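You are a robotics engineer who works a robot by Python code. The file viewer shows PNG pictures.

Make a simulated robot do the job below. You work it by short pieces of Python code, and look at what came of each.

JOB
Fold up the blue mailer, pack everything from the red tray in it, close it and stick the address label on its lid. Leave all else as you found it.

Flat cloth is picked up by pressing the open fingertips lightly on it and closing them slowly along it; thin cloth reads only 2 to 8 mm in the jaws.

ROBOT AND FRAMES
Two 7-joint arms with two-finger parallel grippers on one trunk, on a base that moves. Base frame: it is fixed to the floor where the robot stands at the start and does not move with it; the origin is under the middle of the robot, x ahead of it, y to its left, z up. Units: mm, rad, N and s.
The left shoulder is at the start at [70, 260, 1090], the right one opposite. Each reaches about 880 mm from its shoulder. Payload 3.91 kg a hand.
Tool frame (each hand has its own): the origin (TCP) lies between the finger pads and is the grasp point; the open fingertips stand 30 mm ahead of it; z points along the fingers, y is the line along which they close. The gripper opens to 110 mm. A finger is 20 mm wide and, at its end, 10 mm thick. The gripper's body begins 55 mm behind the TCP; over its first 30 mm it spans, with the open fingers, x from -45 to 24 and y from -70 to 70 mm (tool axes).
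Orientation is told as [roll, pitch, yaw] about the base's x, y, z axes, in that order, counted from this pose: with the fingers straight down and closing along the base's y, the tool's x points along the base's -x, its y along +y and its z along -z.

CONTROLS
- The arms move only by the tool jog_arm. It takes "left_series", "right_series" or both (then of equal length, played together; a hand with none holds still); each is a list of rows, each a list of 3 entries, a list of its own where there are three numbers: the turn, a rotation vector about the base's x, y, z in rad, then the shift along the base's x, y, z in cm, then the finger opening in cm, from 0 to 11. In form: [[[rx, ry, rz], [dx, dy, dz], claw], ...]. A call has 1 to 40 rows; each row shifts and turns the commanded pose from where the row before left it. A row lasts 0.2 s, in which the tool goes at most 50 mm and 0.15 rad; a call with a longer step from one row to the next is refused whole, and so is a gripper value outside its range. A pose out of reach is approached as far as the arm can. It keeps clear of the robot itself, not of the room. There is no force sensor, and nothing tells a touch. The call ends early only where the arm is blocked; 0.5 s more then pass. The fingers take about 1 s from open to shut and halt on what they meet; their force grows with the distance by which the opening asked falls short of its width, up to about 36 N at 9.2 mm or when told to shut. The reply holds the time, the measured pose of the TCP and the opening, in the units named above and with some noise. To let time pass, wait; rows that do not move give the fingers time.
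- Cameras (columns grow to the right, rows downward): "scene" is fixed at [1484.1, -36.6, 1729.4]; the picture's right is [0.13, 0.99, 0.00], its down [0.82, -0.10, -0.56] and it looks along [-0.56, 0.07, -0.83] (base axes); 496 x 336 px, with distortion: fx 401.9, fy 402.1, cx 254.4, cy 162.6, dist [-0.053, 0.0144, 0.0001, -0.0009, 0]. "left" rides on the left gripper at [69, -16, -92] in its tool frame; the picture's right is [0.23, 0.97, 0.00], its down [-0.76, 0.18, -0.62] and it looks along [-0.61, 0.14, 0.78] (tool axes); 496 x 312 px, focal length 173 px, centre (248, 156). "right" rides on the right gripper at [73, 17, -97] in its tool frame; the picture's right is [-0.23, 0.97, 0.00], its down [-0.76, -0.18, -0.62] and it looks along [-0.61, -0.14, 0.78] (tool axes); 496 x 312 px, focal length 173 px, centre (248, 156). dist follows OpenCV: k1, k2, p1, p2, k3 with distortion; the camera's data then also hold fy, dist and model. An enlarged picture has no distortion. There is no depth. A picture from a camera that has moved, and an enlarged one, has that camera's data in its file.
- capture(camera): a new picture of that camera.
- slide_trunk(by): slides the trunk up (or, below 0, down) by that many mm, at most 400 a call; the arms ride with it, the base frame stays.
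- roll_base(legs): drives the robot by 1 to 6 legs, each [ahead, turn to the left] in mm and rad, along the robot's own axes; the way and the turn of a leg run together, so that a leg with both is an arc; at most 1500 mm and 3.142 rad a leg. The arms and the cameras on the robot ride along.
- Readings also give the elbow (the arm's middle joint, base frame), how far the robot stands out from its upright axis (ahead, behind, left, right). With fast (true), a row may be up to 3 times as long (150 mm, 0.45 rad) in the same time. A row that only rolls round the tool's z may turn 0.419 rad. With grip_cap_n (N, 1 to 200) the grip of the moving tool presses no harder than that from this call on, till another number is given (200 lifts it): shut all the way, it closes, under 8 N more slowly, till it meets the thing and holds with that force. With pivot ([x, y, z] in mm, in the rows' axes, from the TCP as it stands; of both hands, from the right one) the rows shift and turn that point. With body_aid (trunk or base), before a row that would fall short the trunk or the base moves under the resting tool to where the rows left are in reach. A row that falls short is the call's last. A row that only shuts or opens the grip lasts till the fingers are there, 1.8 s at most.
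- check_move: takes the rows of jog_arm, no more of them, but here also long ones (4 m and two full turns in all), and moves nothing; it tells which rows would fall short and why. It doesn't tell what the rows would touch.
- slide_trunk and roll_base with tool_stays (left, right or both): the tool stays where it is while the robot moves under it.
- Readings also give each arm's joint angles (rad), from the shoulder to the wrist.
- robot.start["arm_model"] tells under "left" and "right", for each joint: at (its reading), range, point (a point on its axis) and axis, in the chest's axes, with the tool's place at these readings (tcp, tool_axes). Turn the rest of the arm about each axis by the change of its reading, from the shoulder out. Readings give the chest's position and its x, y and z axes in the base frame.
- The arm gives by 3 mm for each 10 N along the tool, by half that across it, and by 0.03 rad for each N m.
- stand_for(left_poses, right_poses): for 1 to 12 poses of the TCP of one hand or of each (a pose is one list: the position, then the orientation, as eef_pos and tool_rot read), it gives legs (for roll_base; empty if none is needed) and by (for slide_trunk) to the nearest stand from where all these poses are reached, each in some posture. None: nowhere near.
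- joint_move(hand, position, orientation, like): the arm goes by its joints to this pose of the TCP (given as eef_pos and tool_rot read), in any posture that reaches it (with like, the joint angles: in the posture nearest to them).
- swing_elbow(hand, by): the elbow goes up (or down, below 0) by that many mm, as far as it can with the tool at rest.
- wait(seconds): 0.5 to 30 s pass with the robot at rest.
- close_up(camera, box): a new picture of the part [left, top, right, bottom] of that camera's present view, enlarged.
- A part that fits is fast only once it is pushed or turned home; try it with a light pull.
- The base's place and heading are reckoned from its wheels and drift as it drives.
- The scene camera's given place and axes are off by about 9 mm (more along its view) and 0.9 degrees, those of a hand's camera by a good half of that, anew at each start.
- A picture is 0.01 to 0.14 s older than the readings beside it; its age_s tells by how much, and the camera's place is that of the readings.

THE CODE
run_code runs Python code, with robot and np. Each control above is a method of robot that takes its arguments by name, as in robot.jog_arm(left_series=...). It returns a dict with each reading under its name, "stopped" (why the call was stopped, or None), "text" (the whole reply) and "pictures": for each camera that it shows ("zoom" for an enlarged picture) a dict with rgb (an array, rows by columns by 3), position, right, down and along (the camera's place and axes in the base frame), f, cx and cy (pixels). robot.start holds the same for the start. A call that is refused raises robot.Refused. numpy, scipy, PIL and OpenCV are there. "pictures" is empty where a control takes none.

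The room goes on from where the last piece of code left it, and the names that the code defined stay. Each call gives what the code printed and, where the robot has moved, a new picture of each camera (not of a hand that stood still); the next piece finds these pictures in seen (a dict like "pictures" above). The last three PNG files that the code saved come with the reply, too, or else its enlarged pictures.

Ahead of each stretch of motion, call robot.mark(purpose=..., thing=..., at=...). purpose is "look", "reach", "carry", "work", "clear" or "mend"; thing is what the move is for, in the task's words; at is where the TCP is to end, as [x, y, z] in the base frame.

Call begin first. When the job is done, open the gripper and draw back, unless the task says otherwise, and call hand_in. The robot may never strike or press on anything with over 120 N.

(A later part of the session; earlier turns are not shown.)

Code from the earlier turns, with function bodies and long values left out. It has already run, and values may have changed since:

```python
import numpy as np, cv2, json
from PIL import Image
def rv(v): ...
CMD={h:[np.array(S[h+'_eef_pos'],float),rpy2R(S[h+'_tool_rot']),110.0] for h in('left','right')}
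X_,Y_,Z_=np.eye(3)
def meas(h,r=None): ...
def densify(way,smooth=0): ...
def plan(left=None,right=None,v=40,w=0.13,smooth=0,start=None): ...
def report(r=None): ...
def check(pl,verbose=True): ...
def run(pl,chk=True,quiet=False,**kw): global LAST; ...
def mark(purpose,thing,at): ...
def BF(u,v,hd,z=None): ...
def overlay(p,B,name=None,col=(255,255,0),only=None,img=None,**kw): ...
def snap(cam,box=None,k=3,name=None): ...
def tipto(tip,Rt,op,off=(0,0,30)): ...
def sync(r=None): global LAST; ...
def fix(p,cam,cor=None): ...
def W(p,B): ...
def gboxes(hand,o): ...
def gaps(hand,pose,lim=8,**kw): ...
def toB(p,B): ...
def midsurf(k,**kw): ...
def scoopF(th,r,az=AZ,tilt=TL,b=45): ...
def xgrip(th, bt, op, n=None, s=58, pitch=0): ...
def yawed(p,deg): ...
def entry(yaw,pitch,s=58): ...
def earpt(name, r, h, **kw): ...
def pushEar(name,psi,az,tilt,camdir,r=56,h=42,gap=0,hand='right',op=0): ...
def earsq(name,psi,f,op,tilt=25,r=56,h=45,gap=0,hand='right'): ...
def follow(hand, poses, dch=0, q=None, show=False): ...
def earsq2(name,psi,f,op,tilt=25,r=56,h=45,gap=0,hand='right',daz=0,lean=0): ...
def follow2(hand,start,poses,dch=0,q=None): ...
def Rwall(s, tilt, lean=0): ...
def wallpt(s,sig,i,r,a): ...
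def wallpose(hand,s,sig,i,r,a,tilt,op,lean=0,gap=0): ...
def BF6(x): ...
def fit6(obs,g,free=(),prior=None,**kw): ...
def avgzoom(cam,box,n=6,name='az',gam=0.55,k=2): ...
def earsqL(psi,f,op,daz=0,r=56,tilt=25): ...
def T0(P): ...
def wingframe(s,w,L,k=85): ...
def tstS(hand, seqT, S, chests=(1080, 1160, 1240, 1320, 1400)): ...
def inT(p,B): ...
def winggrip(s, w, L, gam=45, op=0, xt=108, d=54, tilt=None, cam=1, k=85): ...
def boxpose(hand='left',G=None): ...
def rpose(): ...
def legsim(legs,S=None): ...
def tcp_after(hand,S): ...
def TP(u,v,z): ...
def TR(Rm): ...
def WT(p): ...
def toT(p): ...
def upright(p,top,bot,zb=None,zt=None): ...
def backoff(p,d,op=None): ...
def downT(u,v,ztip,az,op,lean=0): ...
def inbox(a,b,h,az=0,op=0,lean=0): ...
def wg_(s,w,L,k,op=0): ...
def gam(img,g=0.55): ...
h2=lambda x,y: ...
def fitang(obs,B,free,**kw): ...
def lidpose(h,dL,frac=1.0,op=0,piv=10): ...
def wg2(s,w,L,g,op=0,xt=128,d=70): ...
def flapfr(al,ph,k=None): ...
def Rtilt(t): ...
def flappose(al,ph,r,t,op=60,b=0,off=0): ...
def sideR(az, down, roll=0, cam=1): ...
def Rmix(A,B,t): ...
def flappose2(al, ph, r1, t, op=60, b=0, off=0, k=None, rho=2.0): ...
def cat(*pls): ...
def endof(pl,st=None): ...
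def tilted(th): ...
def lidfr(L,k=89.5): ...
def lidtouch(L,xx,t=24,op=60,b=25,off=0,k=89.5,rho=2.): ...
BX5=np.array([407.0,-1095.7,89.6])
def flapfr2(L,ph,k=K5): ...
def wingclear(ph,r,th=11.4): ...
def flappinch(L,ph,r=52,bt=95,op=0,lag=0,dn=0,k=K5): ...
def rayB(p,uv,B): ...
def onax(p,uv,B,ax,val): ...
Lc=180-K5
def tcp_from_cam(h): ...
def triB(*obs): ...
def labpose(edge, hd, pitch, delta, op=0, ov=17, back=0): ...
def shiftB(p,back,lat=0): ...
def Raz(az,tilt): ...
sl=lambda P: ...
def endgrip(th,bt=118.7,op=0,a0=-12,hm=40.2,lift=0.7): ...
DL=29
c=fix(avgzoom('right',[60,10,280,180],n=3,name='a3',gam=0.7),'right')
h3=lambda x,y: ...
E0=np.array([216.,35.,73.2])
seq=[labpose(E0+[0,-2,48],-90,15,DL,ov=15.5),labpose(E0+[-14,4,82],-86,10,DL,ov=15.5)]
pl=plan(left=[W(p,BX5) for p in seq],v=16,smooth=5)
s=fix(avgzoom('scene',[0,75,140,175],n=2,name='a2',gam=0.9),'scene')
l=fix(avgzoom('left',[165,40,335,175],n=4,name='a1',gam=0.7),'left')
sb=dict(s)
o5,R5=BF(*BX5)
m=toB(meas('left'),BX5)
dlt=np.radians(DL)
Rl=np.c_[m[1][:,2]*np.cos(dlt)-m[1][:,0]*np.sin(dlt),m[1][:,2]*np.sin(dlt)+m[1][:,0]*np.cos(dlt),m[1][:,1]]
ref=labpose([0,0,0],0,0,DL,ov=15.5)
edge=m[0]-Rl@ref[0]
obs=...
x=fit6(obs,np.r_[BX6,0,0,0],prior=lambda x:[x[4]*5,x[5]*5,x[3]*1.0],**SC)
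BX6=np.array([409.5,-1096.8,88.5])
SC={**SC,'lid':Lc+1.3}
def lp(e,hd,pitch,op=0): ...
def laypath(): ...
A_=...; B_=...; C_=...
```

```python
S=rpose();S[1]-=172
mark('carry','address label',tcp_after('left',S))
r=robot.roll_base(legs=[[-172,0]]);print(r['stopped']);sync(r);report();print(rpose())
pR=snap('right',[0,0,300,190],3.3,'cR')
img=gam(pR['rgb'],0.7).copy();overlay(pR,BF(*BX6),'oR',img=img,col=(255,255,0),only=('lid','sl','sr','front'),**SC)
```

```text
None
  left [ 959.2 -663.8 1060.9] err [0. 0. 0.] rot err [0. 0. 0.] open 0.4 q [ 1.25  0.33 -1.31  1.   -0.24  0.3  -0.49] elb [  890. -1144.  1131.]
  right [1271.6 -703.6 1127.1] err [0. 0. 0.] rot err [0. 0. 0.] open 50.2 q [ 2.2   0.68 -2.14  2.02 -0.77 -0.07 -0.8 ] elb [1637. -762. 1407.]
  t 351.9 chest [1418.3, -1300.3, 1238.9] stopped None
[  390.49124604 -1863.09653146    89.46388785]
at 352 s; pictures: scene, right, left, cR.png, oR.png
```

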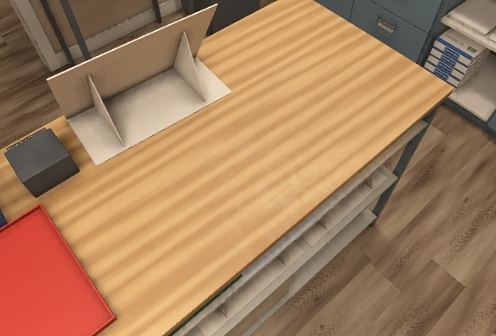

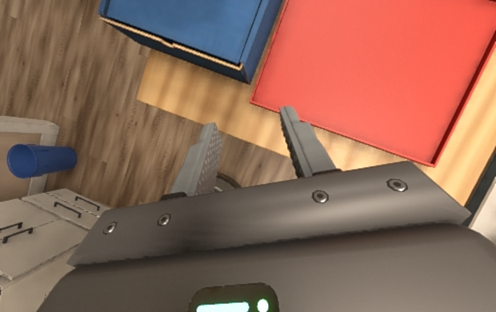

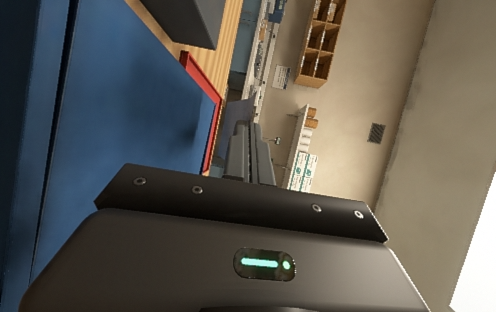

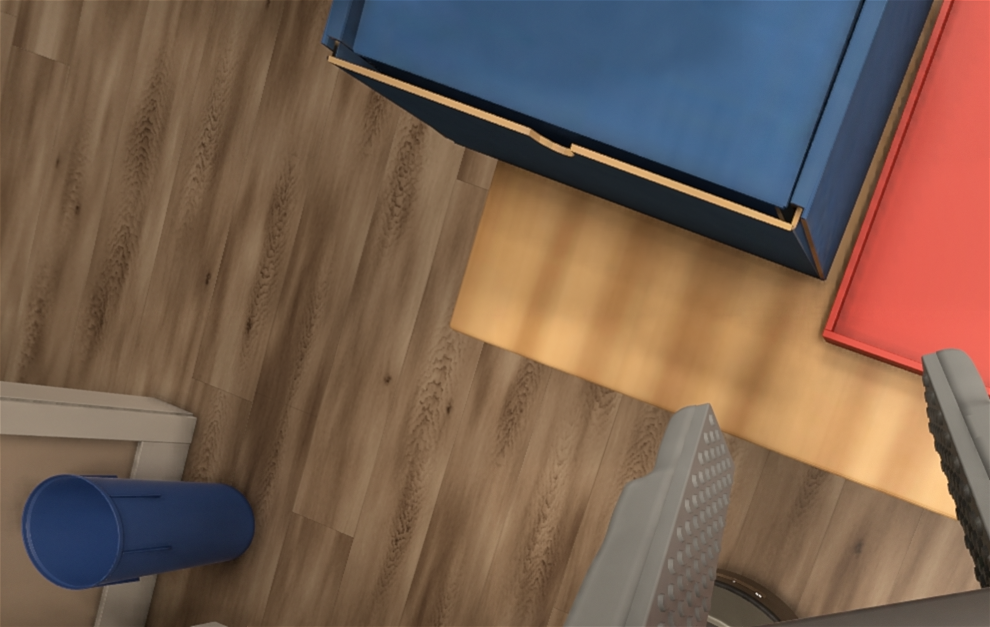

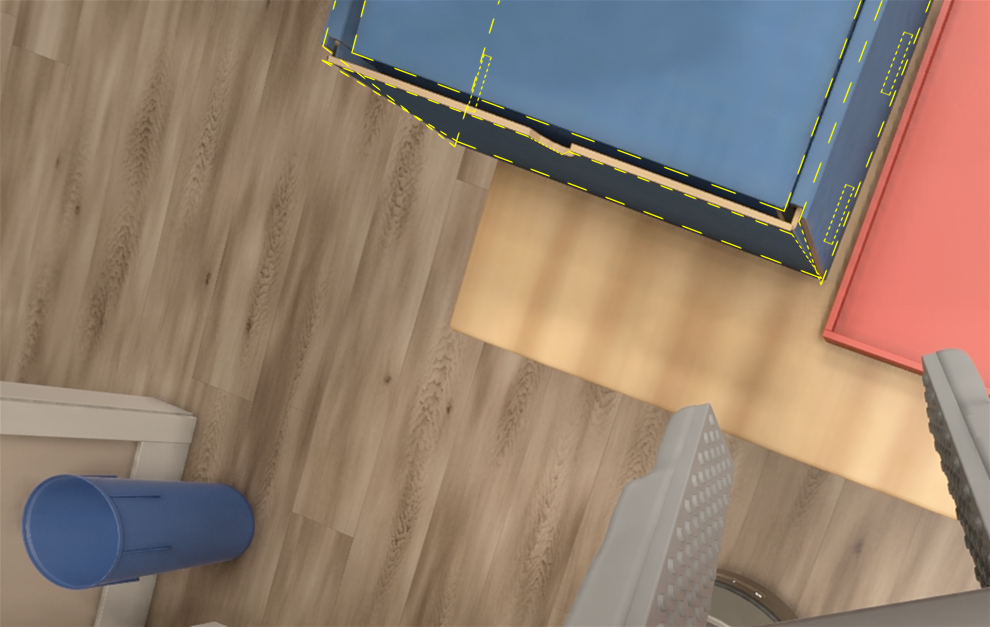

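```python
obs=[(pR,(-83,126.9,83.5),(322,42)),(pR,(-83,-126.9,83.5),(805,208)),(pR,(-83,-126.9,-2.3),(825,279))]
x=fit6(obs,np.r_[BX6,0,0,0],prior=lambda x:[x[4]*5,x[5]*5,x[3]*1.0],**SC);BX7=x[:3].copy()
A_,B_,C_=laypath();hov=tipto([38,-30,160],Raz(25,45),36)
p1=plan(left=[W(p,BX7) for p in A_],right=[W([np.array([-70,-170,225.]),Raz(28,42),42],BX7),W(hov,BX7)],v=34,w=0.13,smooth=10)
def handgap(pl_,pr_):
    best=1e9
    for n,(c_,hs) in gboxes('right',pr_[2]).items():
        g=np.stack(np.meshgrid(*[np.linspace(-1,1,4)]*3),-1).reshape(-1,3)*hs+c_;Pw=pr_[0]+g@pr_[1].T;q=(Pw-pl_[0])@pl_[1]
        for n2,(c2,h2_) in gboxes('left',pl_[2]).items():
            d=np.abs(q-np.array(c2))-np.array(h2_);d=np.linalg.norm(np.maximum(d,0),axis=1).min()
            if d<best: best=d;nm=(n,n2)
    return round(best),nm
for p,q in zip(p1['left'],p1['right']): p=toB(p,BX7);q=toB(q,BX7);print(p[0].round(0),gaps('left',p,12,**SC),q[0].round(0),handgap(p,q))
print(check(p1));print(handgap(B_[-1],tipto([40,-19,86],Raz(25,45),36)))
```

```text
fit (u,v,hd,dz,pitch(front up),roll(left up)) [ 4.0700e+02 -1.0928e+03  8.9200e+01 -2.7000e+00  1.0000e-01 -4.0000e-01] () res [-2. -0.  0.  2.  2. -2.  0. -2. -3.]
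[ 12.  46. 158.]  [-174. -190.  224.] (238, ('tip-', 'block'))
[  4.  41. 159.]  [-151. -186.  224.] (207, ('tip-', 'block'))
[ -4.  35. 159.]  [-128. -181.  225.] (179, ('tip-', 'block'))
[-13.  29. 159.]  [-105. -177.  225.] (156, ('tip-', 'block'))
[-21.  23. 160.]  [ -82. -172.  225.] (138, ('tip-', 'block'))
[-29.  16. 159.]  [ -63. -160.  222.] (118, ('tip-', 'block'))
[-37.   9. 159.]  [ -51. -142.  216.] (93, ('fin-', 'block'))
[-45.   2. 158.]  [ -38. -123.  209.] (70, ('rail', 'house'))
[-52.  -5. 158.]  [ -25. -104.  203.] (42, ('rail', 'rail'))
[-57. -12. 155.]  [-13. -86. 197.] (16, ('rail', 'rail'))
[-59. -19. 150.]  [ -0. -67. 191.] (17, ('house', 'rail'))
[-61. -26. 146.]  [ 12. -48. 184.] (14, ('block', 'rail'))
[-62. -29. 143.]  [ 19. -39. 181.] (18, ('block', 'rail'))
check(13 rows): every row is in reach
True
(6, ('block', 'fin+'))
at 352 s; pictures: scene
```

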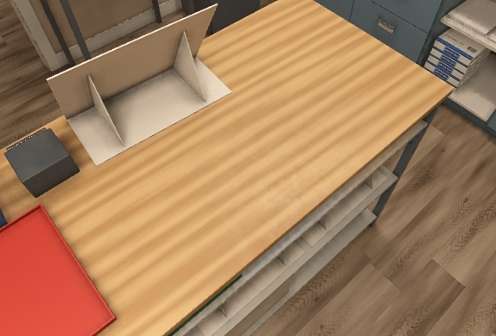

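```python
for az in(0,15,30,45,60):
    row=[]
    for t in(25,30,35,40,45):
        p=tipto([42,-19,86],Raz(az,t),30);f=follow2('right',CMD['right'],[W([p[0]+[0,0,60],p[1],30],BX7),W(p,BX7)])
        row.append('%d: gap %d err %.0f m %.2f'%(t,handgap(B_[-1],p)[0],f[0],f[1]))
    print(az,' | '.join(row))
```

```text
0 25: gap 39 err 32 m 0.03 | 30: gap 31 err 30 m 0.03 | 35: gap 22 err 0 m 0.14 | 40: gap 14 err 0 m 0.22 | 45: gap 7 err 0 m 0.27
15 25: gap 39 err 48 m 0.03 | 30: gap 31 err 0 m 0.17 | 35: gap 23 err 0 m 0.28 | 40: gap 14 err 0 m 0.35 | 45: gap 7 err 0 m 0.40
30 25: gap 40 err 83 m 0.03 | 30: gap 32 err 0 m 0.23 | 35: gap 25 err 0 m 0.35 | 40: gap 19 err 0 m 0.39 | 45: gap 10 err 0 m 0.42
45 25: gap 41 err 40 m 0.03 | 30: gap 38 err 0 m 0.12 | 35: gap 33 err 0 m 0.31 | 40: gap 25 err 0 m 0.38 | 45: gap 17 err 0 m 0.42
60 25: gap 41 err 42 m 0.03 | 30: gap 39 err 113 m 0.03 | 35: gap 36 err 0 m 0.06 | 40: gap 32 err 0 m 0.30 | 45: gap 28 err 0 m 0.38
at 352 s; pictures: none, as the robot has not moved
```

```python
RP=Raz(45,37)
def dab(a_,h_,b_=-19,op=17): return [np.array([a_,b_,h_+2.])-RP@np.array([-8,0,28.]),RP,op]
hov=dab(40,150,-30)
p1=plan(left=[W(p,BX7) for p in A_],right=[W([np.array([-50,-165,222.]),Raz(40,38),28],BX7),W(hov,BX7)],v=34,w=0.13,smooth=10)
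print([handgap(toB(p,BX7),toB(q,BX7))[0] for p,q in zip(p1['left'],p1['right'])])
mark('carry','address label',p1['left'][-1][0]);r=run(p1)
pR=snap('right',[60,0,440,190],2.8,'cR');l=fix(avgzoom('left',[60,20,335,193],n=3,name='a1',gam=0.7),'left')
img=gam(pR['rgb'],0.8).copy();overlay(pR,BF(*BX7),'oR',img=img,col=(255,255,0),only=('lid','sl','sr','front'),**SC)
```

```text
[238, 208, 180, 157, 140, 128, 108, 88, 63, 41, 31, 38, 46]
  left [1068.5 -688.  1046.2] err [ 1.1 -0.8 -0.2] rot err [ 0.     0.002 -0.002] open 0.4 q [ 1.19 -0.37 -1.84  0.67  1.09 -1.56 -0.8 ] elb [ 1130. -1032.  1102.]
  right [1023.3 -602.5 1079.6] err [-0.1  1.  -2.5] rot err [-0.003 -0.004  0.   ] open 17.1 q [ 1.78 -0.   -2.2   0.65 -0.56  0.56 -1.24] elb [1372. -804. 1302.]
  t 355.4 chest [1418.8, -1300.8, 1239.2] stopped None
at 355 s; pictures: scene, right, left, cR.png, a1.png, oR.png
```

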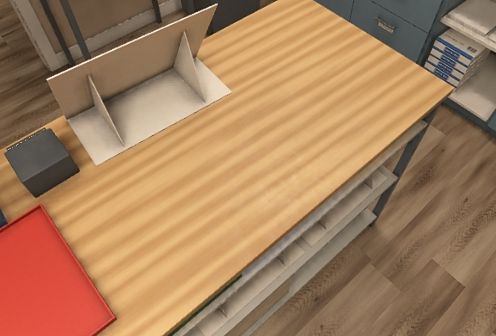

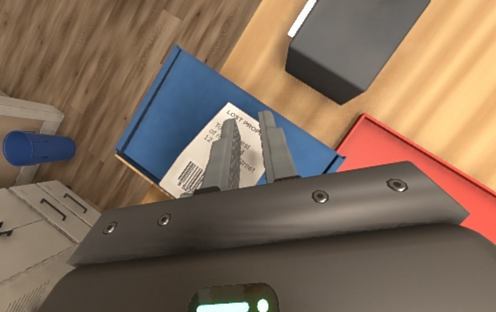

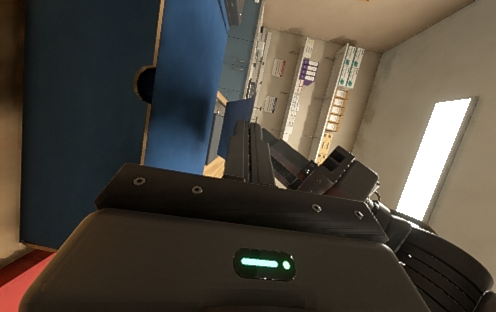

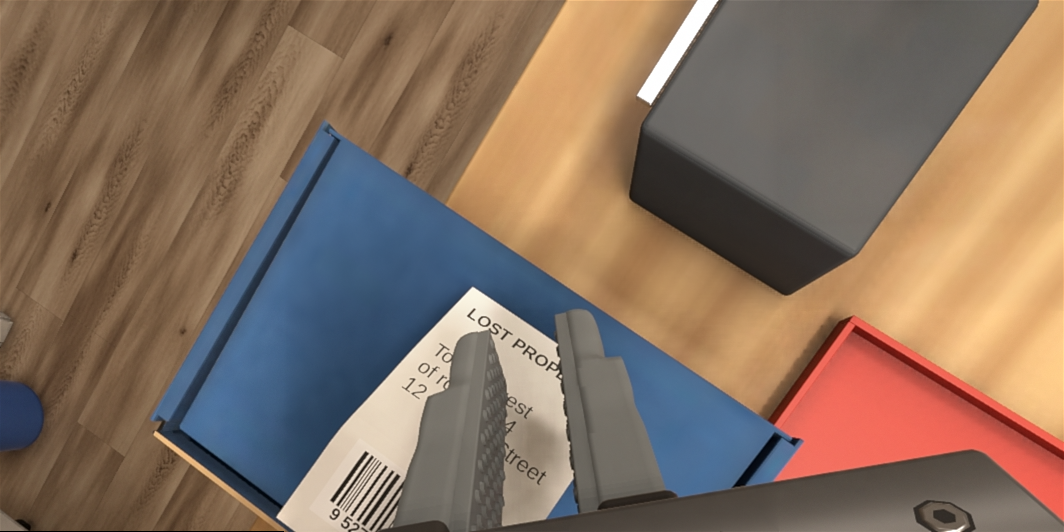

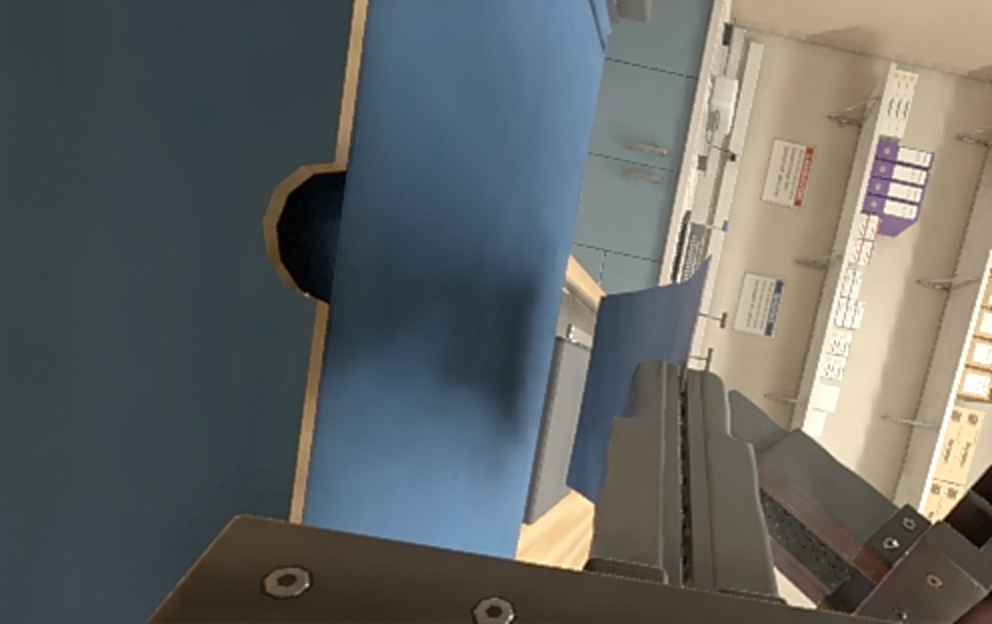

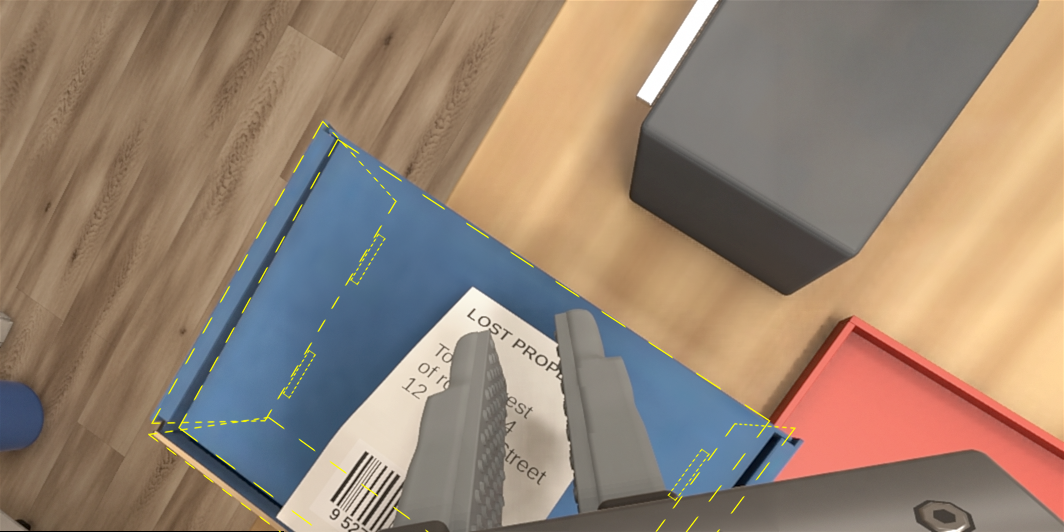

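```python
obs=[(pR,(83,126.9,83.5),(326,121)),(pR,(-83,126.9,83.5),(153,417)),(pR,(83,-126.9,83.5),(803,440))]
x=fit6(obs,np.r_[BX7,0,0,0],prior=lambda x:[x[4]*5,x[5]*5,x[3]*1.0],**SC);BX8=x[:3].copy()
def triG(B,*obs):
    A=np.zeros((3,3));b_=np.zeros(3);rs=[rayB(p,uv,B) for p,uv in obs]
    for c_,d_ in rs: Pm=np.eye(3)-np.outer(d_,d_);A+=Pm;b_+=Pm@c_
    x=np.linalg.solve(A,b_);return x.round(1),[np.linalg.norm(np.cross(x-c_,d_)).round(1) for c_,d_ in rs]
print('text left corner',triG(BX8,(pR,(472,288)),(l,h2(601,297))));print('free left corner',triG(BX8,(pR,(279,519)),(l,h2(711,256))))
print('far edge',onax(pR,(472,288),BX8,2,106).round(1),onax(pR,(557,345),BX8,2,106).round(1),'left cam right corner',onax(l,h2(567,485),BX8,0,57).round(1))
print('notch',[onax(l,h2(*uv),BX8,0,-91).round(1) for uv in((337,163),(317,303))],[onax(l,h2(*uv),BX8,2,82).round(1) for uv in((337,163),(317,303))])
m=toB(meas('left'),BX8);Rl=np.c_[m[1][:,2]*np.cos(dlt)-m[1][:,0]*np.sin(dlt),m[1][:,2]*np.sin(dlt)+m[1][:,0]*np.cos(dlt),m[1][:,1]];print('edge',(m[0]-Rl@ref[0]).round(1),Rl.round(3))
```

```text
fit (u,v,hd,dz,pitch(front up),roll(left up)) [ 4.0930e+02 -1.0931e+03  8.8400e+01 -1.9000e+00 -0.0000e+00 -2.0000e-01] () res [ 0. -1. -1.  1.  0.  0. -0. -1. -2.]
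text left corner (array([ 56.1,  20.2, 103.3]), [np.float64(0.8), np.float64(0.8)])
free left corner (array([-49.1,  19.3, 142.9]), [np.float64(1.0), np.float64(1.0)])
far edge [ 55.9  18.4 106. ] [ 56.3 -22.4 106. ] left cam right corner [ 57.  -55.2 103.9]
notch [array([-91. ,  12.1,  82. ]), array([-91. , -10.2,  81.7])] [array([-91. ,  12.1,  82. ]), array([-91.5, -10.2,  82. ])]
edge [-51.6 -18.  141.8] [[ 0.99  -0.012  0.138]
 [ 0.012  1.     0.001]
 [-0.138  0.001  0.99 ]]
at 355 s; pictures: none, as the robot has not moved
```

```python
for h in CMD: CMD[h][0]=CMD[h][0]+(meas(h)[0]-CMD[h][0])*0.6
seq=[lp([-51.5,-19,123],-0.3,8),lp([-55,-19,110],-0.3,8),lp([-56.5,-19,99],-0.3,8)]
pl=plan(left=[W(p,BX8) for p in seq],right=[W(dab(39,108),BX8)],v=10)
print(len(pl['left']),[handgap(toB(p,BX8),toB(q,BX8))[0] for p,q in zip(pl['left'],pl['right'])],gaps('left',seq[-1],9,**SC))
mark('carry','address label',pl['left'][-1][0]);r=run(pl)
pR=snap('right',[100,0,400,190],3.3,'cR');l=fix(avgzoom('left',[150,40,320,170],n=3,name='a1',gam=0.7),'left')
```

```text
6 [46, 46, 47, 48, 49, 50] fin-/front 7, tip-/lid 8, fin-/lid 7, fin-/flap 9
  left [1071.4 -691.1 1004.2] err [-0.5  0.8  0.8] rot err [-0.     0.003  0.001] open 0.4 q [ 1.12 -0.37 -1.87  0.64  1.   -1.52 -0.66] elb [ 1131. -1040.  1079.]
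  right [1017.  -610.8 1040.3] err [-0.4 -1.4  0.2] rot err [-0.005 -0.002 -0.001] open 17.1 q [ 1.73 -0.01 -2.19  0.67 -0.54  0.48 -1.23] elb [1366. -803. 1280.]
  t 357.0 chest [1418.7, -1300.8, 1238.8] stopped None
at 357 s; pictures: scene, right, left, cR.png, a1.png
```

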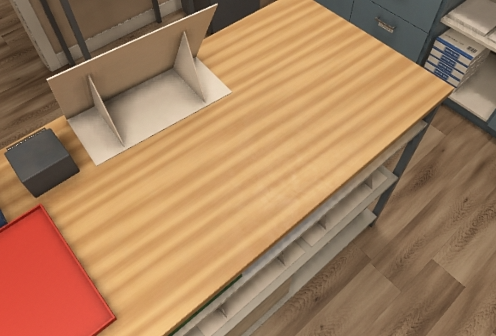

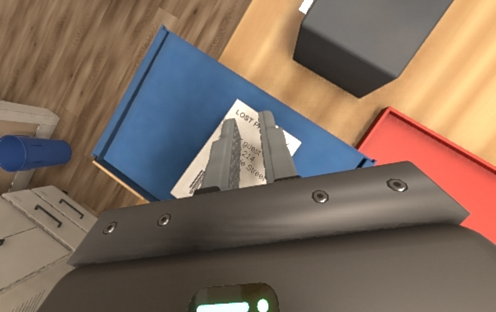

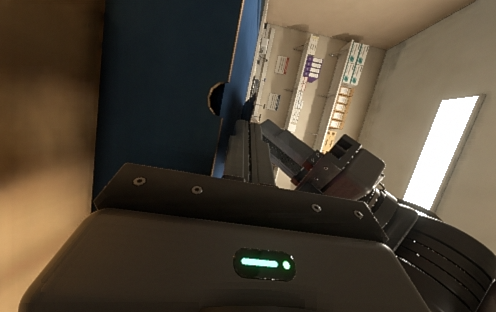

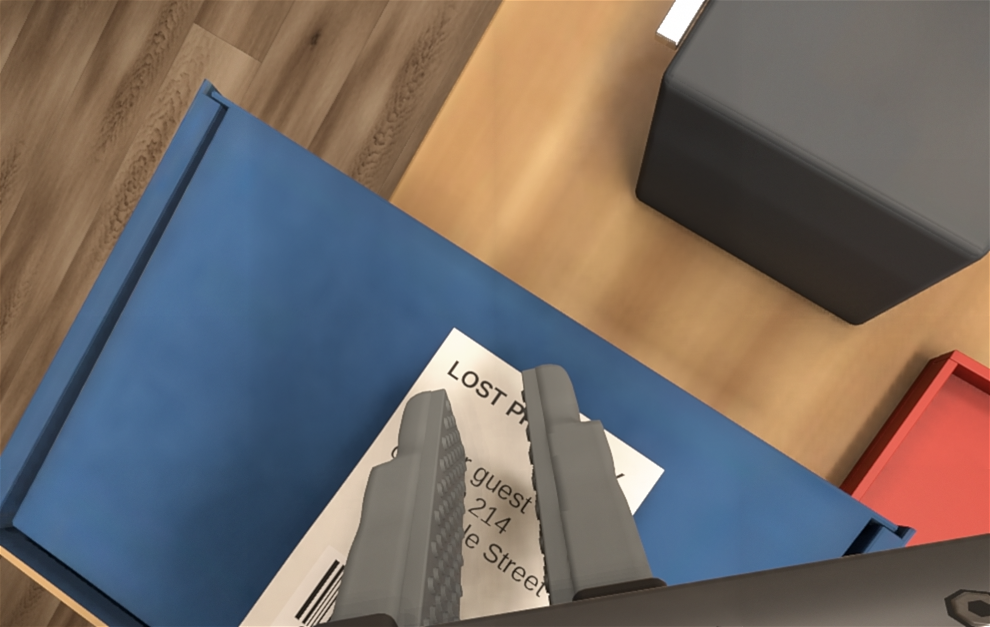

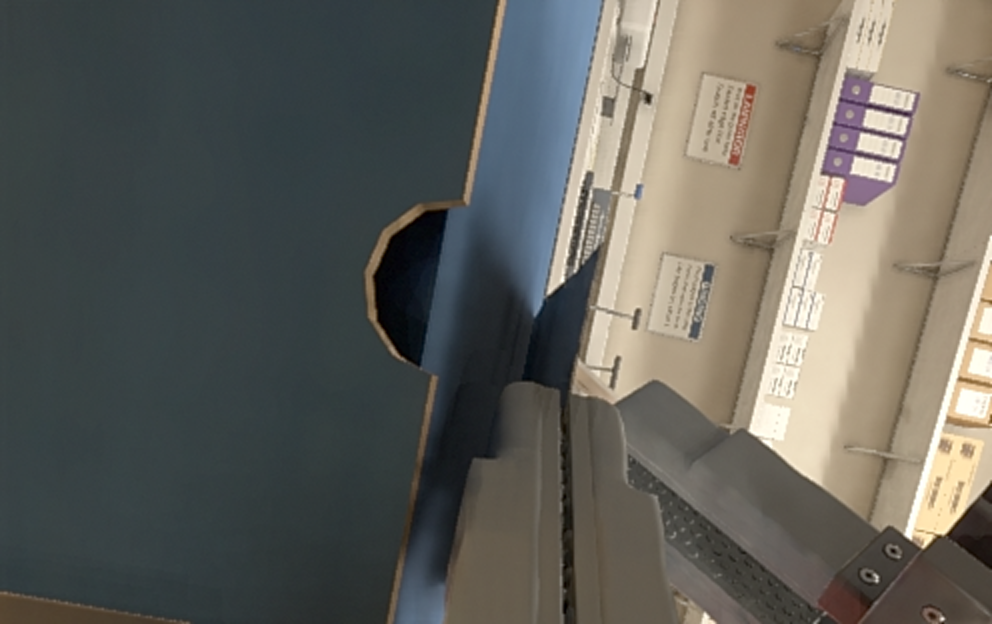

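```python
print([onax(pR,uv,BX8,2,84).round(1) for uv in((454,328),(664,469))],[onax(pR,uv,BX8,2,83.5).round(1) for uv in((206,79),(915,530))])
pl=plan(right=[W(dab(39,82.0),BX8)],v=9)
mark('work','address label',pl['right'][-1][0]);r=run(pl)
out=lp([-93,-22,103],-0.3,8,op=8)
mark('clear','address label',W(out,BX8)[0])
r=run({'left':[W(lp([-56.5,-19,100.5],-0.3,8,op=7),BX8),W(lp([-56.5,-19,101.5],-0.3,8,op=7),BX8),W(lp([-56.5,-19,101.5],-0.3,8,op=7),BX8)]},quiet=True);print(meas('left')[2])
r=run(plan(left=[W(out,BX8)],v=14))
pR=snap('right',[100,0,400,190],3.3,'cR');l=fix(avgzoom('left',[150,40,320,170],n=3,name='a1',gam=0.7),'left')
```

```text
[array([58.4, 16.2, 84. ]), array([ 57.6, -58.6,  84. ])] [array([ 80.6, 125.6,  83.5]), array([  81.1, -124.2,   83.5])]
  left [1070.9 -691.1 1004.6] err [-1.   0.8  1.2] rot err [-0.     0.003  0.001] open 0.4 q [ 1.12 -0.36 -1.87  0.64  1.   -1.52 -0.66] elb [ 1131. -1040.  1079.]
  right [1018.3 -610.3 1015.7] err [ 0.9 -0.9  1.6] rot err [-0.004 -0.001  0.   ] open 17.1 q [ 1.68 -0.01 -2.2   0.66 -0.52  0.46 -1.24] elb [1367. -801. 1261.]
  t 358.2 chest [1419.1, -1301.0, 1238.8] stopped None
6.5
  left [1092.9 -721.1 1008.3] err [-0.8  0.2  0.9] rot err [0.001 0.003 0.001] open 6.5 q [ 1.27 -0.2  -1.85  1.13  0.13 -1.83  0.15] elb [ 1062. -1037.  1123.]
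  right [1018.2 -610.5 1015.6] err [ 0.8 -1.1  1.5] rot err [-0.002 -0.001 -0.001] open 17.1 q [ 1.68 -0.01 -2.2   0.66 -0.52  0.46 -1.24] elb [1367. -801. 1261.]
  t 361.9 chest [1419.6, -1302.2, 1237.2] stopped None
at 362 s; pictures: scene, right, left, cR.png, a1.png
```

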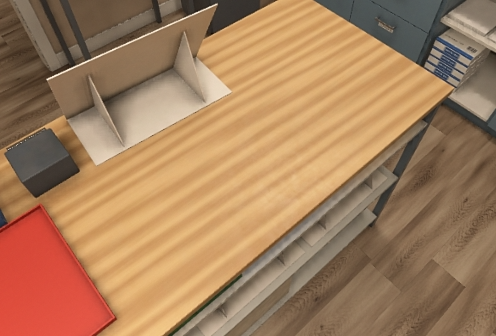

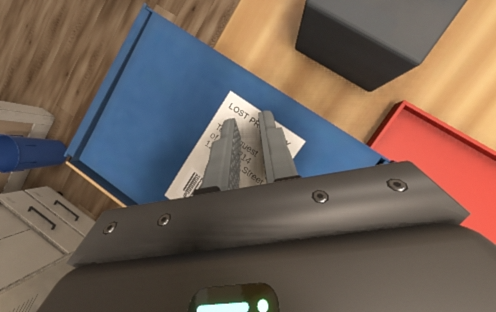

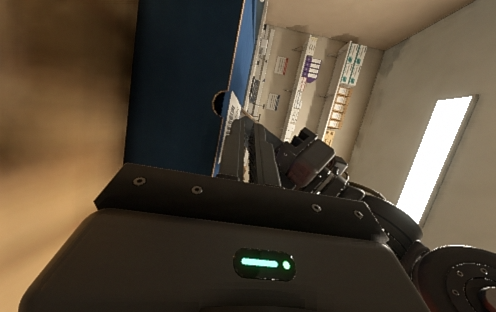

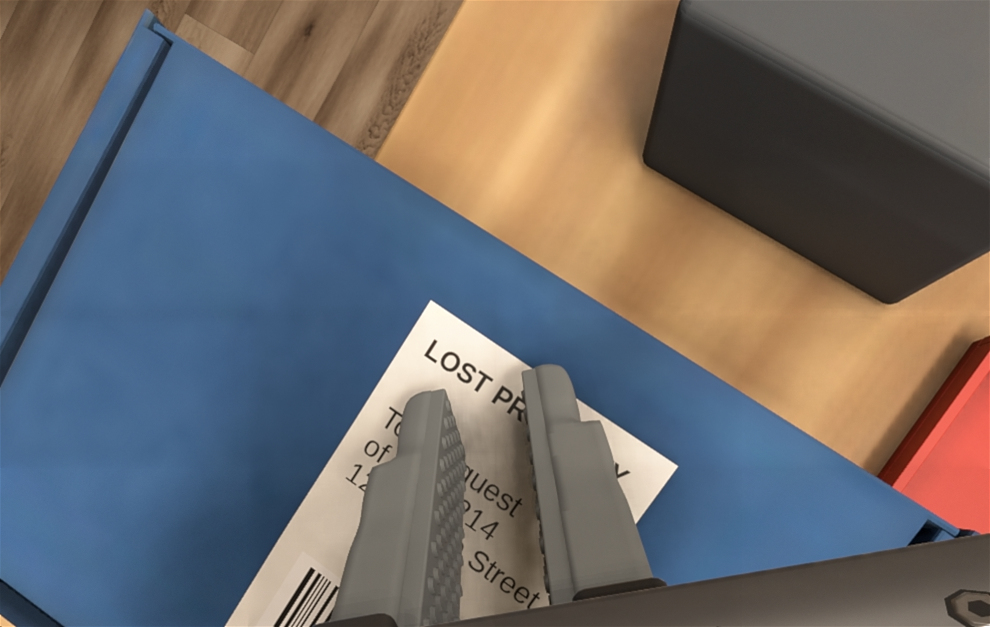

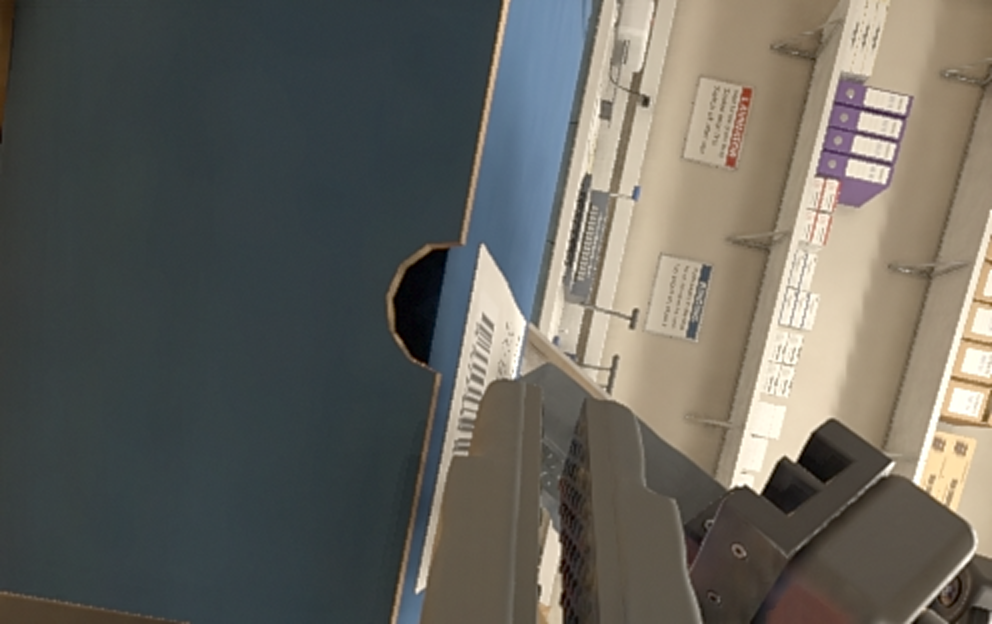

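```python
pl0=toB(CMD['left'],BX8)
restL=[np.array([-190,150,185.]),sideR(-18,18),60]
pthL=[[pl0[0]+[-14,22,26],Rmix(pl0[1],restL[1],0.2),20],[np.array([-165,80,165.]),Rmix(pl0[1],restL[1],0.65),45],restL]
p1=plan(left=[W(p,BX8) for p in pthL],smooth=10)
def hop(a0,a1,h1): return [dab(a0,88),dab(a0-8,95),dab(a1+8,95),dab(a1,88),dab(a1,h1)]
s1=endof(p1);p2=plan(right=[W(p,BX8) for p in hop(39,1,79.8)],start=s1,v=14,smooth=2);p3=plan(right=[W(p,BX8) for p in hop(1,-38,78.4)],start=endof(p2,s1),v=14,smooth=2)
print(check(cat(p1,p2,p3)),[gaps('left',toB(p,BX8),8,**SC) for p in p1['left']],[handgap(toB(p,BX8),toB(CMD['right'],BX8))[0] for p in p1['left']])
print([toB(p,BX8)[0].round(0).tolist() for p in p2['right']])
```

```text
check(20 rows): every row is in reach
True ['', '', '', '', '', '', '', ''] [34, 36, 60, 88, 115, 140, 165, 178]
[[31.0, -26.0, 117.0], [23.0, -26.0, 124.0], [12.0, -26.0, 124.0], [0.0, -26.0, 123.0], [-6.0, -26.0, 115.0], [-6.0, -26.0, 109.0]]
at 362 s; pictures: scene
```

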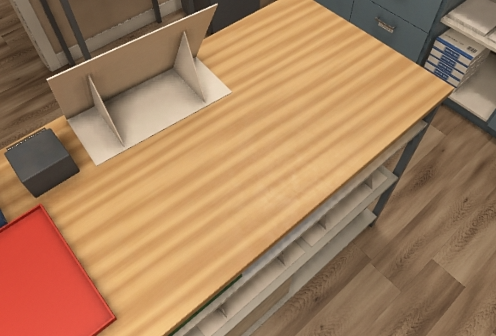

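```python
mark('clear','address label',p1['left'][-1][0]);r=run(p1,quiet=True)
mark('work','address label',p2['right'][-1][0]);r=run(p2,quiet=True);print((meas('right')[0]-CMD['right'][0]).round(1))
mark('work','address label',p3['right'][-1][0]);r=run(p3)
l=fix(avgzoom('left',[100,20,340,180],n=3,name='a1',gam=0.7),'left')
```

```text
[ 0.8 -2.5  3.6]
  left [ 981.8 -890.3 1089.2] err [-2.6  0.4  1.3] rot err [0.001 0.002 0.002] open 59.8 q [ 1.14  0.75 -1.23  2.24 -0.5  -1.14  0.15] elb [  816. -1283.  1123.]
  right [1057.3 -675.2 1013. ] err [-0.7 -0.4  2.5] rot err [-0.001 -0.001 -0.004] open 17.1 q [ 1.78  0.18 -2.12  1.24 -0.54  0.11 -1.11] elb [1436. -763. 1303.]
  t 367.3 chest [1418.9, -1302.0, 1237.9] stopped None
at 367 s; pictures: scene, right, left, a1.png
```

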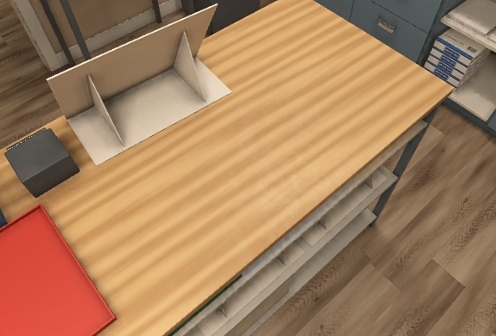

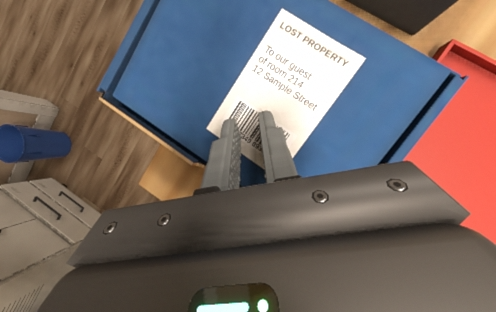

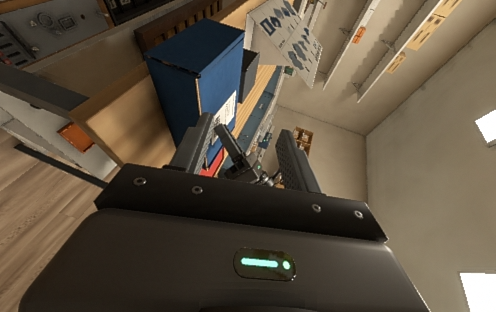

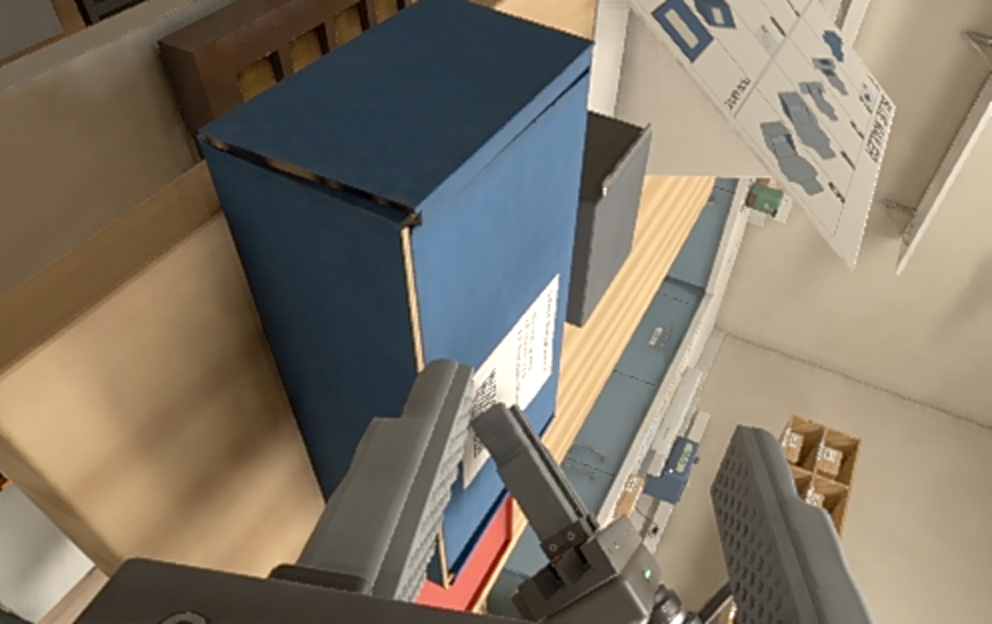

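```python
RP=rv(-Y_*np.radians(3.9))@Raz(45,37)
def hop2(a0,a1,h1):
    s_=np.sign(a1-a0);return [dab(a0,87),dab(a0+8*s_,93),dab(a1-8*s_,93),dab(a1,88),dab(a1,h1)]
steps=[[dab(-38,85),dab(-39,85),dab(-39,78.2)],hop2(-39,1,79.8),hop2(1,39,81.3)]
for st_ in steps:
    p_=plan(right=[W(p,BX8) for p in st_],v=14 if len(st_)>3 else 8,smooth=2 if len(st_)>3 else 0)
    mark('work','address label',p_['right'][-1][0]);r=run(p_,quiet=True);print(len(p_['right']),(meas('right')[0]-CMD['right'][0]).round(1))
pr=toB(CMD['right'],BX8)
restR=[np.array([-55,-110,265.]),Raz(25,36),80]
pl=plan(right=[W([pr[0]+[0,0,30],pr[1],20],BX8),W(restR,BX8)],smooth=8)
mark('clear','blue mailer',pl['right'][-1][0]);r=run(pl)
pR=snap('right',[80,0,400,200],3.3,'cR');l=fix(avgzoom('left',[120,10,300,170],n=4,name='a1',gam=0.7),'left')
```

```text
2 [-1.6 -1.8  3.8]
6 [ 0.5 -2.1  2.9]
5 [-0.5 -0.2  1.8]
  left [ 982.5 -890.8 1088. ] err [-1.9 -0.1  0.1] rot err [0.001 0.    0.002] open 59.8 q [ 1.13  0.75 -1.23  2.24 -0.47 -1.14  0.13] elb [  818. -1285.  1121.]
  right [1133.5 -639.3 1169.3] err [-0.6 -0.4  1.4] rot err [-0.002  0.007  0.005] open 79.7 q [ 2.07  0.32 -2.02  1.41 -0.86  0.1  -0.8 ] elb [1497. -772. 1405.]
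  t 372.8 chest [1419.4, -1301.5, 1239.0] stopped None
at 373 s; pictures: scene, right, cR.png, a1.png
```

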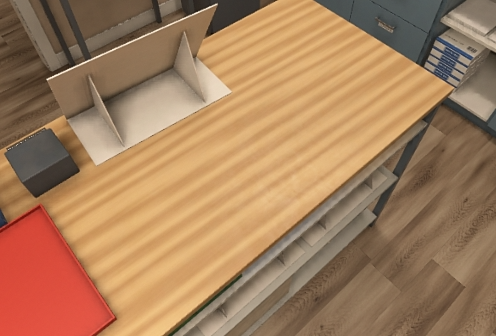

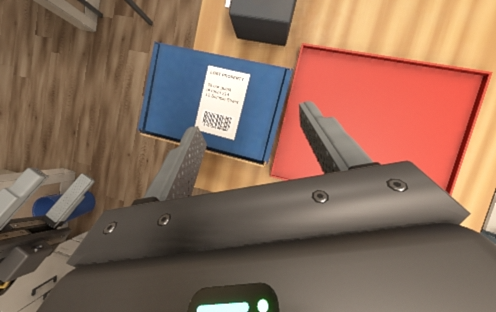

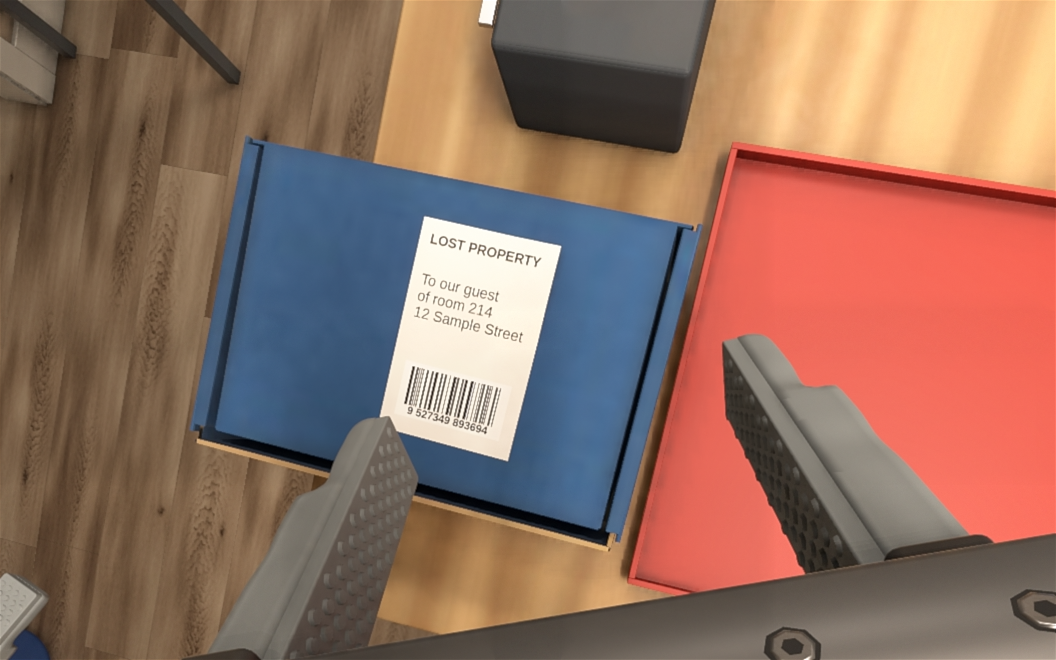

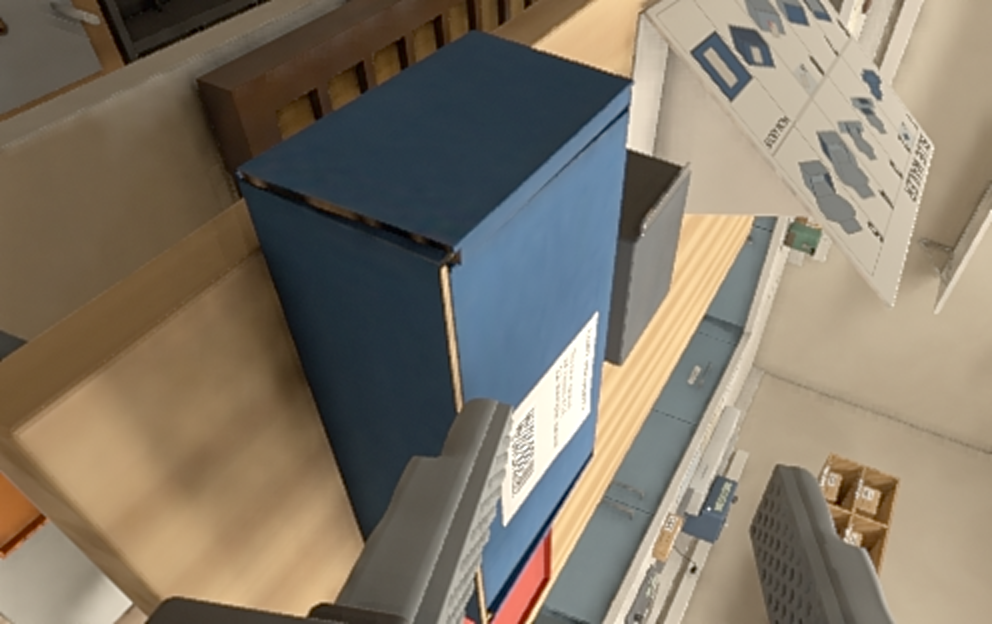

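```python
obs=[(pR,(83,126.9,83.5),(247,137)),(pR,(-83,126.9,83.5),(192,430)),(pR,(83,-126.9,83.5),(701,225)),(pR,(-83,-126.9,83.5),(620,541))]
x=fit6(obs,np.r_[BX8,0,0,0],prior=lambda x:[x[4]*5,x[5]*5,x[3]*1.0],**SC)
print('label',[onax(pR,uv,x[:3],2,h_+x[3]).round(1) for uv,h_ in(((424,217),84.7),((561,246),84.7),((508,461),81.3))])
l0=l
r=robot.wait(seconds=10);LAST=r
l=fix(avgzoom('left',[120,10,300,170],n=4,name='a1',gam=0.7),'left');pR2=snap('right',[80,0,400,200],3.3,'cR')
s0=robot.start['pictures']['scene']['rgb'];s1=robot.capture(camera='scene')['pictures']['scene']['rgb']
Image.fromarray(cv2.resize(np.hstack([s0,(s0//2+s1//2)]),None,fx=1.5,fy=1.5,interpolation=cv2.INTER_CUBIC)).save('cmp.png')
print(r['left_opening'],r['right_opening'])
```

```text
fit (u,v,hd,dz,pitch(front up),roll(left up)) [ 4.0920e+02 -1.0936e+03  8.8700e+01 -2.3000e+00  1.0000e-01 -1.0000e-01] () res [-0. -1. -1.  1.  1. -1. -0.  1.  0. -0. -2.]
label [array([59.3, 16.4, 82.4]), array([ 58.7, -59.5,  82.4]), array([-55.9, -57.7,  79. ])]
59.8 79.7
at 383 s; pictures: scene, a1.png, cR.png, cmp.png
```

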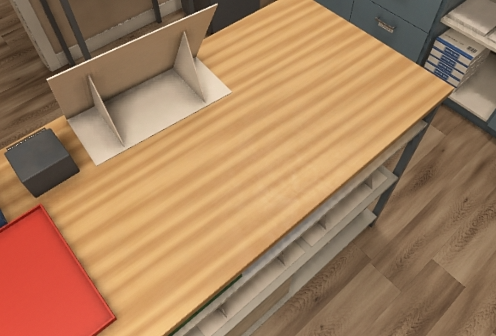

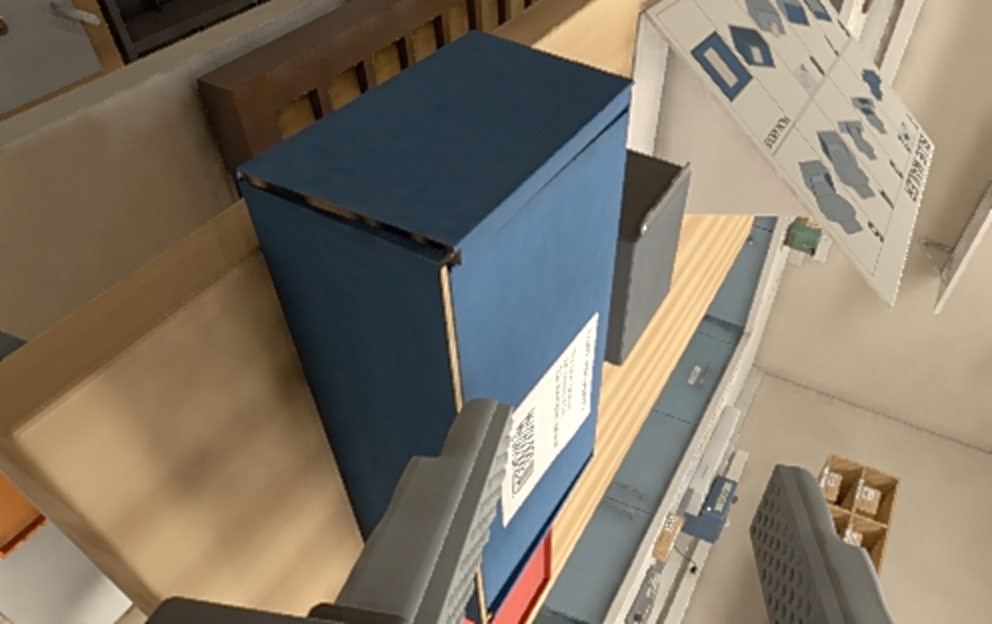

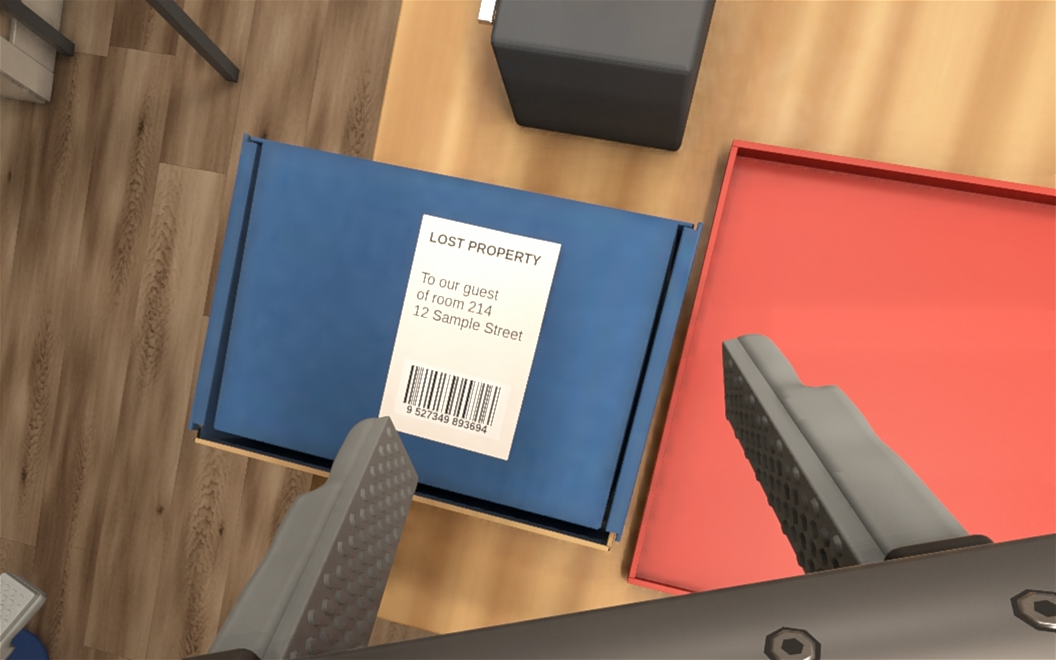

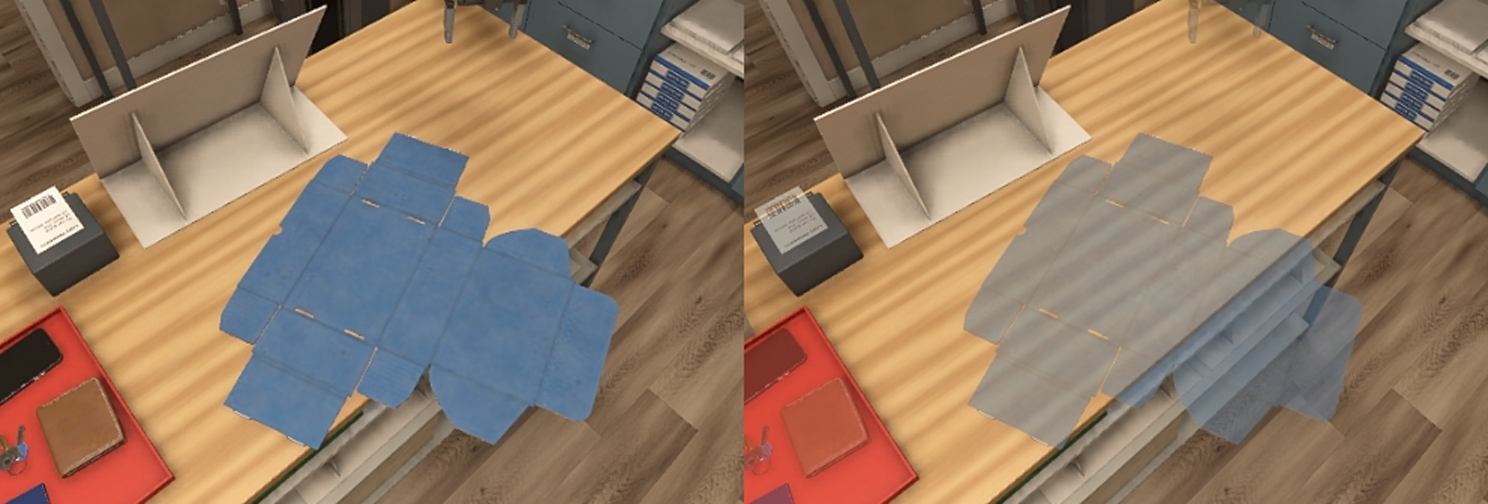

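Request:
hand_in()

```text
Handed in.
```

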